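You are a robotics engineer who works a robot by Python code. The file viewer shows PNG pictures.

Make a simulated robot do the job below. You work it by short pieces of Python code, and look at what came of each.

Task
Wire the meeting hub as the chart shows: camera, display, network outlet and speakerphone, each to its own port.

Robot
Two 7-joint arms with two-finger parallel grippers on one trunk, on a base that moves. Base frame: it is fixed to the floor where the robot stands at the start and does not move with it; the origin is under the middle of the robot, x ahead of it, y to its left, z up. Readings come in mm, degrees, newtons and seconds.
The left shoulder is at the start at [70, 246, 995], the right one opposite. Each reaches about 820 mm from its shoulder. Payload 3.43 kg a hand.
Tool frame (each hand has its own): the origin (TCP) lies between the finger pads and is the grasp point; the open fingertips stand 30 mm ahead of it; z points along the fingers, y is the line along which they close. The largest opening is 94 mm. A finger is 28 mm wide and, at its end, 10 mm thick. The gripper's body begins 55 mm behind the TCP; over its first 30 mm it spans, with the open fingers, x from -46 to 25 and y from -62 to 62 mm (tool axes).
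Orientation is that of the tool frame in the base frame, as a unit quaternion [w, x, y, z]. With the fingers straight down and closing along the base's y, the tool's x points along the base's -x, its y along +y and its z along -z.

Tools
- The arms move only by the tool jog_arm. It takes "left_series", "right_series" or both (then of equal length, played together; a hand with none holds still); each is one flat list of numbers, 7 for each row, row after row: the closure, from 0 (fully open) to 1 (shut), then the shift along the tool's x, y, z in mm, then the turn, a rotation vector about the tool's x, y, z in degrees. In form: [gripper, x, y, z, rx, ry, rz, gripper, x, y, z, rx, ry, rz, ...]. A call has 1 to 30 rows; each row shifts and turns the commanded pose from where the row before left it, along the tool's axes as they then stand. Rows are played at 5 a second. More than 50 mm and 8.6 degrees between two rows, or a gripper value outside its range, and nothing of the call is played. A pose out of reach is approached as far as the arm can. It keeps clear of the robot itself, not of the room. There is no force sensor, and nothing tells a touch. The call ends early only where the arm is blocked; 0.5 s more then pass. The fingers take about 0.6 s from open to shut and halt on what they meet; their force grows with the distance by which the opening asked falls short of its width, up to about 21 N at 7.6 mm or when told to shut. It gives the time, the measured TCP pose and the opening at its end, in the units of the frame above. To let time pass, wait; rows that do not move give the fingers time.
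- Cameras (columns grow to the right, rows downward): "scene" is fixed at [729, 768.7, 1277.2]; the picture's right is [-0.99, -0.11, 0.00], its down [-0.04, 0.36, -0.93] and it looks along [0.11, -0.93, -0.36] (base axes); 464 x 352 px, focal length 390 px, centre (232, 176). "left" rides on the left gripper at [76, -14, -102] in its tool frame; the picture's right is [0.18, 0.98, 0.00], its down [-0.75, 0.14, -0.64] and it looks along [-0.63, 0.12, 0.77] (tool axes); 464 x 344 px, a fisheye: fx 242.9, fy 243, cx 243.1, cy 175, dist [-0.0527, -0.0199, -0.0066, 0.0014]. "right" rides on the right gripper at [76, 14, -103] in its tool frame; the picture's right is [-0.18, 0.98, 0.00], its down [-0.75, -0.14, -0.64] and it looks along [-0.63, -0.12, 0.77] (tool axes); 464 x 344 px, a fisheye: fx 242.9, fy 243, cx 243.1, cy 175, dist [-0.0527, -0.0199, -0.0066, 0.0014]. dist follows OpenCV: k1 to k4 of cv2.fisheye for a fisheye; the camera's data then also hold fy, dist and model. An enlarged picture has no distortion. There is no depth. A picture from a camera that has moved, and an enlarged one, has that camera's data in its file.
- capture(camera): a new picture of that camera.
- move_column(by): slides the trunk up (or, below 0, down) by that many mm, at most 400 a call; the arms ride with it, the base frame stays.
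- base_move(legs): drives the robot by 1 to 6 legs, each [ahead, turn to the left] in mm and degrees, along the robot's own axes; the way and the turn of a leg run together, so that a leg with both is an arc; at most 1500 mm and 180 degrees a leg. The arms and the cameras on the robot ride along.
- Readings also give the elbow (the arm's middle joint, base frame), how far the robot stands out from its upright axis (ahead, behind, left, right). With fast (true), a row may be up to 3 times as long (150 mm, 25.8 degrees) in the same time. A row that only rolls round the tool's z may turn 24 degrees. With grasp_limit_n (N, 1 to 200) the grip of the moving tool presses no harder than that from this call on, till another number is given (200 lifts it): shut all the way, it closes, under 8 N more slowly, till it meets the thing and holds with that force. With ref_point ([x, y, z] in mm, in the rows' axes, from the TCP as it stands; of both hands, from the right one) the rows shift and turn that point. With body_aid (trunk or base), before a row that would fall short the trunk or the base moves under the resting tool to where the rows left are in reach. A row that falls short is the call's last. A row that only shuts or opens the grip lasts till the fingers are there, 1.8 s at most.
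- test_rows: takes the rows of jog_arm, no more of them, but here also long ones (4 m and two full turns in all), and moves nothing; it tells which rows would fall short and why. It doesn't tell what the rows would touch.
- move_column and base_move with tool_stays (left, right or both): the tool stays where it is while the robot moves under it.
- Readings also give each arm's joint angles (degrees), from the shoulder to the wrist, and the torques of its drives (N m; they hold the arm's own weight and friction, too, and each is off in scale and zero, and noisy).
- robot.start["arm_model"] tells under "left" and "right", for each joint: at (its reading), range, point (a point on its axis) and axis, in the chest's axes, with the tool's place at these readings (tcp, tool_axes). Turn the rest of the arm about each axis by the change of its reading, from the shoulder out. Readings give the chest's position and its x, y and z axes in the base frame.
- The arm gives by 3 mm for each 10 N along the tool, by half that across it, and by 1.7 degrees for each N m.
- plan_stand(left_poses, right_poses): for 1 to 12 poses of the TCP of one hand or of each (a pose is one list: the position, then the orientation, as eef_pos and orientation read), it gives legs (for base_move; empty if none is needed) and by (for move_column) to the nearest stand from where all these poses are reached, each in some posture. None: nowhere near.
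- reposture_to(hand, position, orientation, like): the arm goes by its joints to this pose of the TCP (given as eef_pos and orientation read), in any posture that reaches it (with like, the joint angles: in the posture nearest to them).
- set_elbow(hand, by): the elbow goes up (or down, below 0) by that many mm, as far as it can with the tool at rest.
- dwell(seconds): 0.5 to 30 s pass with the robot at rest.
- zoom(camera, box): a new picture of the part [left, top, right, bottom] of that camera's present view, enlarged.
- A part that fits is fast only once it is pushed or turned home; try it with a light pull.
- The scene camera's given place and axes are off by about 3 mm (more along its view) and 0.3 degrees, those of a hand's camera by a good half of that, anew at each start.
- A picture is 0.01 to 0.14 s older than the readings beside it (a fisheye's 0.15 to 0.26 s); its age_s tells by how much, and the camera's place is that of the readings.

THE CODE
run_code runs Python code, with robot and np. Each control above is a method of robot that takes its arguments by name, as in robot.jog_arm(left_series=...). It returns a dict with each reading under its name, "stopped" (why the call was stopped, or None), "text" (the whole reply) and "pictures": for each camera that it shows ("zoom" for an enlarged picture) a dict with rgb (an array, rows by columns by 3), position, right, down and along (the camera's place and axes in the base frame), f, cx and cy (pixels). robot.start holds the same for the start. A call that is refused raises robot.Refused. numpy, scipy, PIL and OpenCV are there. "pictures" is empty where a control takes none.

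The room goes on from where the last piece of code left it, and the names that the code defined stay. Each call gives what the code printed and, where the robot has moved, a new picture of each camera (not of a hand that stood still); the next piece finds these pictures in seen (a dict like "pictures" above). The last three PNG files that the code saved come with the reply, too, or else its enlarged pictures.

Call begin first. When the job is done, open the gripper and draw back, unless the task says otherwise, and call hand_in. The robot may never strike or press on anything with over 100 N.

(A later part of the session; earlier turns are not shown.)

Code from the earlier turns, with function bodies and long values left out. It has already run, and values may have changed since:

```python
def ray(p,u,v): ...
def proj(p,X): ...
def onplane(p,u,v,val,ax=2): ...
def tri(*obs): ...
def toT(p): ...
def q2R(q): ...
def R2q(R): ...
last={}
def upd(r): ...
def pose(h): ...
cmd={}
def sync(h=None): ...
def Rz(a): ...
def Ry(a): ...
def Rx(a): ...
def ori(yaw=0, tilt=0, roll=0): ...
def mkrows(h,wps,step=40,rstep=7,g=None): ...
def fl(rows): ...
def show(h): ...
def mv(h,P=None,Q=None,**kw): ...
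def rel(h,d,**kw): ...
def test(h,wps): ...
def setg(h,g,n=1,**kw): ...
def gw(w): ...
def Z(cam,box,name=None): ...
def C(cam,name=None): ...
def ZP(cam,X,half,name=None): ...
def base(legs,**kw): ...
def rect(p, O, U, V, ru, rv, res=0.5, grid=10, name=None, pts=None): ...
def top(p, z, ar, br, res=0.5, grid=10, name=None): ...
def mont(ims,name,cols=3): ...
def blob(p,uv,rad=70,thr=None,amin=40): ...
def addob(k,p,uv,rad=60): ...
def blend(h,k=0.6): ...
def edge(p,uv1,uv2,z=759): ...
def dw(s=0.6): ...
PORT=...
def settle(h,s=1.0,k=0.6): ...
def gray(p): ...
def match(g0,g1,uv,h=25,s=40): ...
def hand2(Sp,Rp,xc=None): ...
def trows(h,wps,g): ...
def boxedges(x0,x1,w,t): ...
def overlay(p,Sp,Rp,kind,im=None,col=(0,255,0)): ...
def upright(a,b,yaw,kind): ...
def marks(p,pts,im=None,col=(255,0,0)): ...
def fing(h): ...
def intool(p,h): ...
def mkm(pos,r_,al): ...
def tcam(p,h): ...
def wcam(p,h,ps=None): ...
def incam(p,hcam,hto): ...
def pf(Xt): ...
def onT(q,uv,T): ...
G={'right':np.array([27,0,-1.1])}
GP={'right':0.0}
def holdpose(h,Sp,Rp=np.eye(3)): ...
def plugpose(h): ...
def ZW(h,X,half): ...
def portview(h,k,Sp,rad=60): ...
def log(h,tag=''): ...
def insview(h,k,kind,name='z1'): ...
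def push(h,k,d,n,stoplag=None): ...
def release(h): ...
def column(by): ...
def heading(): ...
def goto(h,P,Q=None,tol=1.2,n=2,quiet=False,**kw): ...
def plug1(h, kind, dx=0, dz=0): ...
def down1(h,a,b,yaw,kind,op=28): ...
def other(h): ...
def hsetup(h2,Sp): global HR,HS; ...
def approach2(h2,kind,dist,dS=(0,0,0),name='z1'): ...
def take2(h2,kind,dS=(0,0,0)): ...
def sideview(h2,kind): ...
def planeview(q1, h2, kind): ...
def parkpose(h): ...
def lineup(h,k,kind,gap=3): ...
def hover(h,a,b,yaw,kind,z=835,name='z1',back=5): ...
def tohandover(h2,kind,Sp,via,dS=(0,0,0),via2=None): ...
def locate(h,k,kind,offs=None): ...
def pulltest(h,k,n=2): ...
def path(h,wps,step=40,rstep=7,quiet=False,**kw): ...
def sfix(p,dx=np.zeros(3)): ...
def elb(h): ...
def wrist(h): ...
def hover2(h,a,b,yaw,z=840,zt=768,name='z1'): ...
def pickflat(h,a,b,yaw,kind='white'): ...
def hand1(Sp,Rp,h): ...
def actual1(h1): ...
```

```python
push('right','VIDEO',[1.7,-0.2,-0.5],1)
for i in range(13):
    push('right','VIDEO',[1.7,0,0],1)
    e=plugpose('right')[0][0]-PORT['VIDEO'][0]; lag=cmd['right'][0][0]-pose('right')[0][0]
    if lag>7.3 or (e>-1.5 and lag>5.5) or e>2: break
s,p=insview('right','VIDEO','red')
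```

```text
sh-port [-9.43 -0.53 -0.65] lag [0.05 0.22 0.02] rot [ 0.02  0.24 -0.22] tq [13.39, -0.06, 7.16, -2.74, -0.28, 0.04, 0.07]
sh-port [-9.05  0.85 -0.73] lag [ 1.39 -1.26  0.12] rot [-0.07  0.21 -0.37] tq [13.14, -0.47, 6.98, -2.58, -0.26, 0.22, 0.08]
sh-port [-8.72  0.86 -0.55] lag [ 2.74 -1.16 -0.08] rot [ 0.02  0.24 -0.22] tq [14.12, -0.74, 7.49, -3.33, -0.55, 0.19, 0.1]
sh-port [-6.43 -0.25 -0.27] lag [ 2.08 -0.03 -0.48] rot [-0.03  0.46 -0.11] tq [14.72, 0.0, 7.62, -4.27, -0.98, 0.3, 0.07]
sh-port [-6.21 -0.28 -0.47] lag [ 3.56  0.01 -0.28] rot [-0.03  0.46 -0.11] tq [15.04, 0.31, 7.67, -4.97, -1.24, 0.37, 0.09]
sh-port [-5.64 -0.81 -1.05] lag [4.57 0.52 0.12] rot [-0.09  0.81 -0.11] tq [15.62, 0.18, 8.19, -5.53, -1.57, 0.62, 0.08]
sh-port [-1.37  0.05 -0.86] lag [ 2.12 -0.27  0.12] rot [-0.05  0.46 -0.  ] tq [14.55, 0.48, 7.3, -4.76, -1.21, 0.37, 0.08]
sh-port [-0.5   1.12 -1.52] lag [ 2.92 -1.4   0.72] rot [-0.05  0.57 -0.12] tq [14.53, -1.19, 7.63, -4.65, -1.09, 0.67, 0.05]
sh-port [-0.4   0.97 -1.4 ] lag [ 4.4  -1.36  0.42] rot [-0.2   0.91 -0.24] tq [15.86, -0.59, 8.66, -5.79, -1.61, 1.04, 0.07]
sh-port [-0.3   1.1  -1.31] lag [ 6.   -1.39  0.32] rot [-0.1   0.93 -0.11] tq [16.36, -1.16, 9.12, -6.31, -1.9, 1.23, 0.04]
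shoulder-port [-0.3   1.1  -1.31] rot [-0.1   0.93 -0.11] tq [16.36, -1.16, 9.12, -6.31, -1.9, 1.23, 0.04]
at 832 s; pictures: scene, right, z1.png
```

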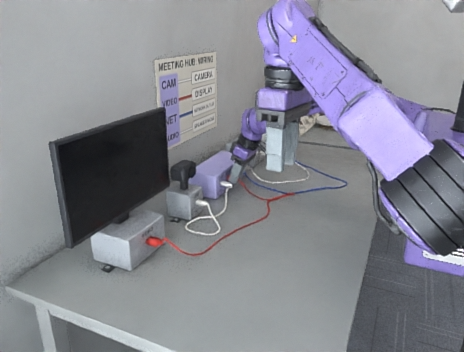

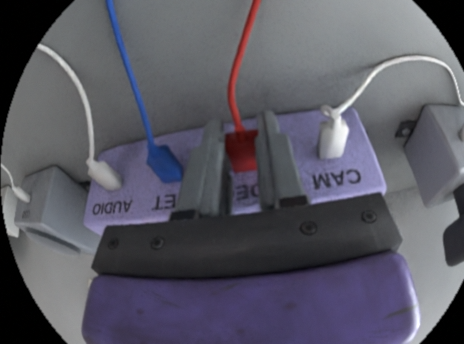

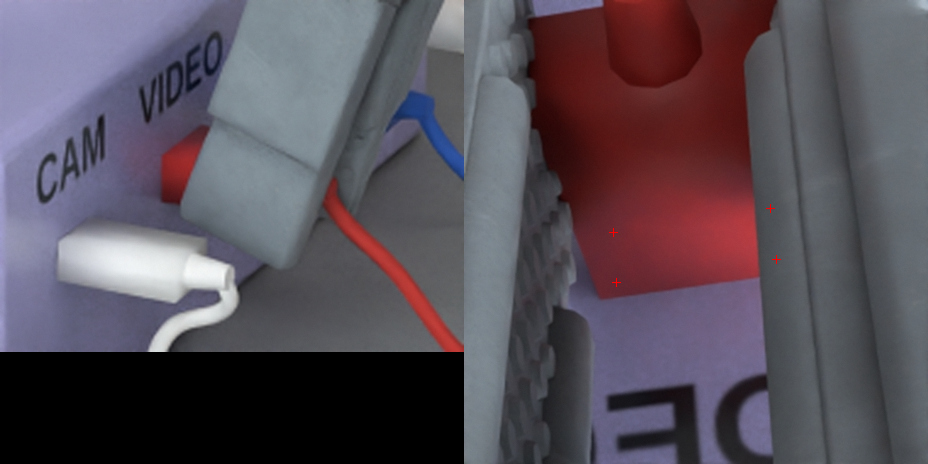

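```python
pulltest('right','VIDEO',3)
release('right')
path('right',[([800,-170,950],ori(0,10)),([660,-280,1030],ori(0,0))]); setg('right',0,2); setg('left',0,2); dw(3.0)
ims=[ZP('scene',np.array(PORT[k])-[14,0,0],13 if k not in('disp','cam') else 16) for k in ('disp','cam','CAM','VIDEO','NET','AUDIO','spk','lan')]
mont(ims,'z1',4)
Z('scene',[120,110,370,300],'z2')
```

```text
pull
sh-port [-0.43  0.99 -1.46] lag [-0.21 -1.3   0.72] rot [-0.14  0.44 -0.13] tq [14.19, -0.59, 7.59, -3.56, -0.58, 0.3, 0.09]
sh-port [-0.42  1.08 -1.39] lag [-1.12 -1.27  0.82] rot [0.   0.12 0.01] tq [13.62, -0.11, 6.75, -2.24, -0.05, -0.18, 0.12]
sh-port [-0.42  1.08 -1.39] lag [-2.12 -1.27  0.82] rot [0.   0.12 0.01] tq [13.57, -0.01, 6.53, -2.33, -0.02, -0.21, 0.13]
sh-port [-0.57  1.12 -1.46] lag [-2.9  -1.31  1.02] rot [ 0.04 -0.12 -0.  ] tq [12.28, -0.65, 5.94, -0.66, 0.74, -0.52, 0.11]
right width 29.9
right pos [ 890.22 -134.62  891.9 ] err [ 0.95 -0.62 -0.05] rerr [ 0.13 -0.02  0.22] w 29.9 J [117.1, 37.5, 65.8, 91.3, -61.0, -82.5, 74.5] t 839.5
right pos [ 661.31 -277.97 1032.4 ] err [1.31 2.03 2.4 ] rerr [-0.02 -0.11 -0.04] w 29.9 J [159.3, 70.3, 53.0, 114.4, -5.8, -138.9, 94.1] t 842.6
right width 94.1
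left width 94.0
at 848 s; pictures: scene, right, left, z1.png, z2.png
```

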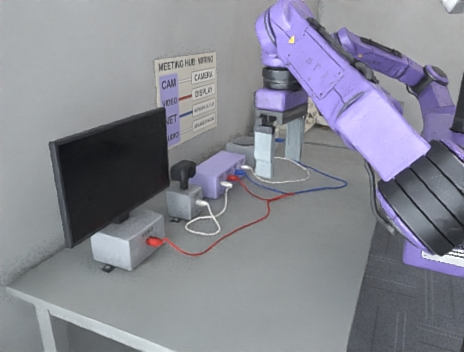

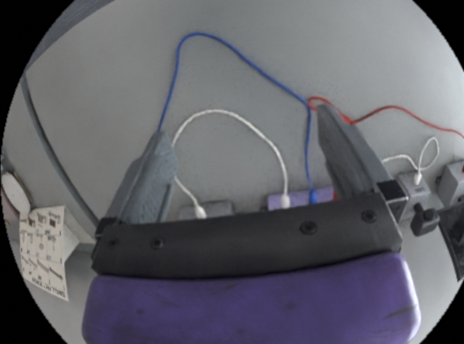

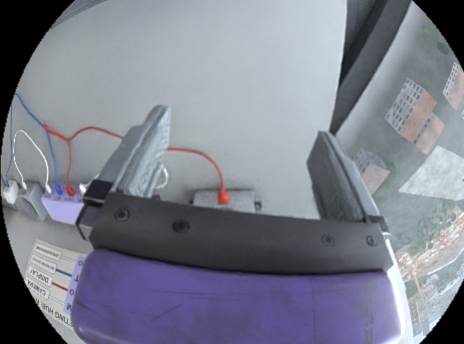

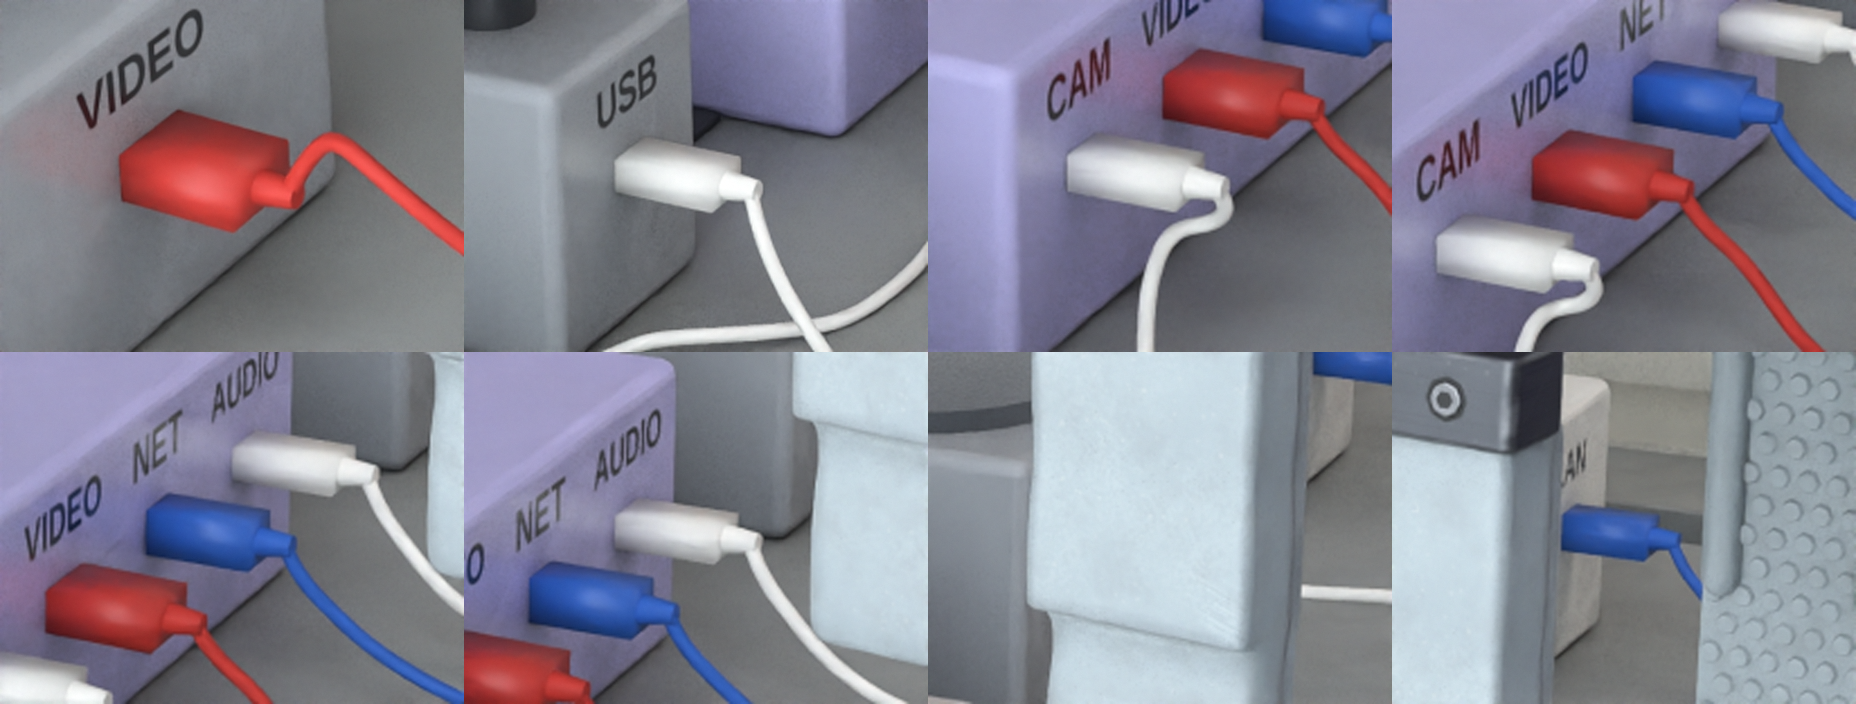

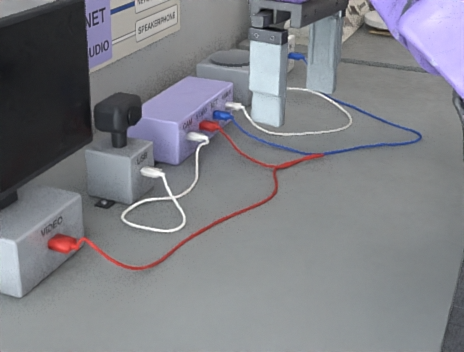

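```python
base([[-230,0]]); dw(3.0)
ims=[ZP('scene',np.array(PORT[k])-[14,0,0],13) for k in ('spk','lan','NET')]
mont(ims,'z1',3)
Z('scene',[120,110,370,300],'z2')
print(last['left_width'],last['right_width'])
```

```text
base [ 58.16  51.04 996.9 ] [70.8, 31.3, -18.7]
94.0 94.1
at 853 s; pictures: scene, right, left, z1.png, z2.png
```

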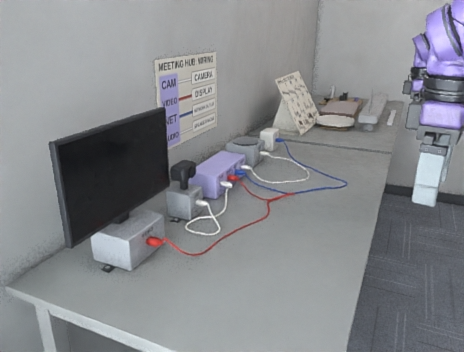

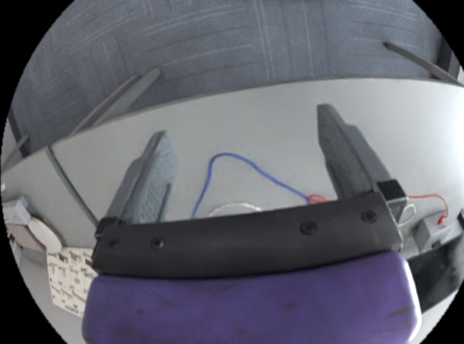

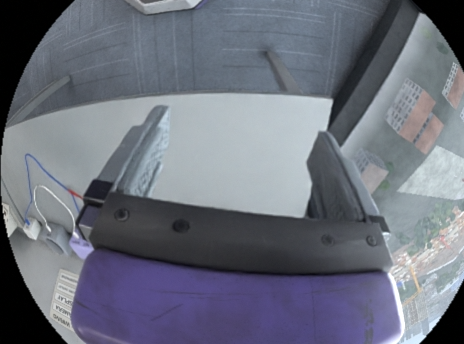

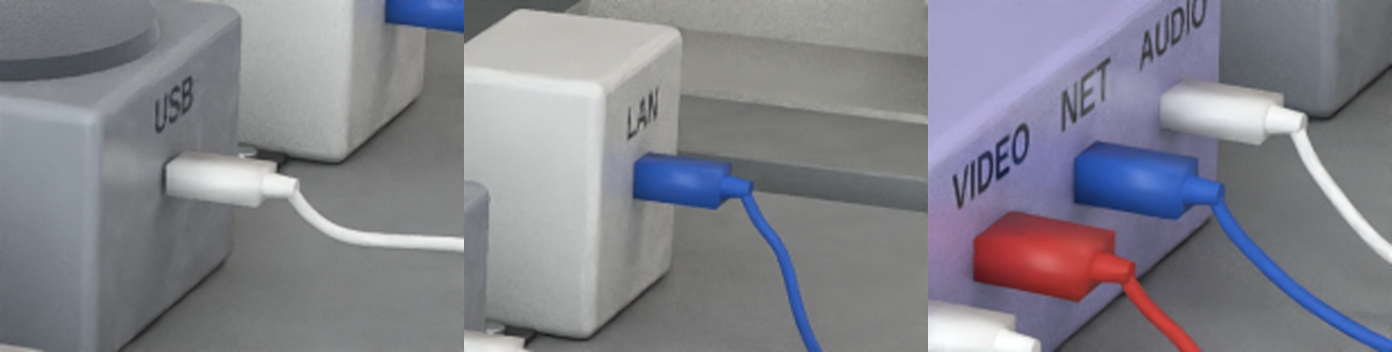

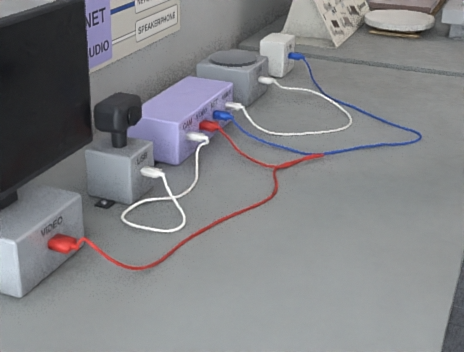

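Request:
hand_in()

```text
Handed in.
```

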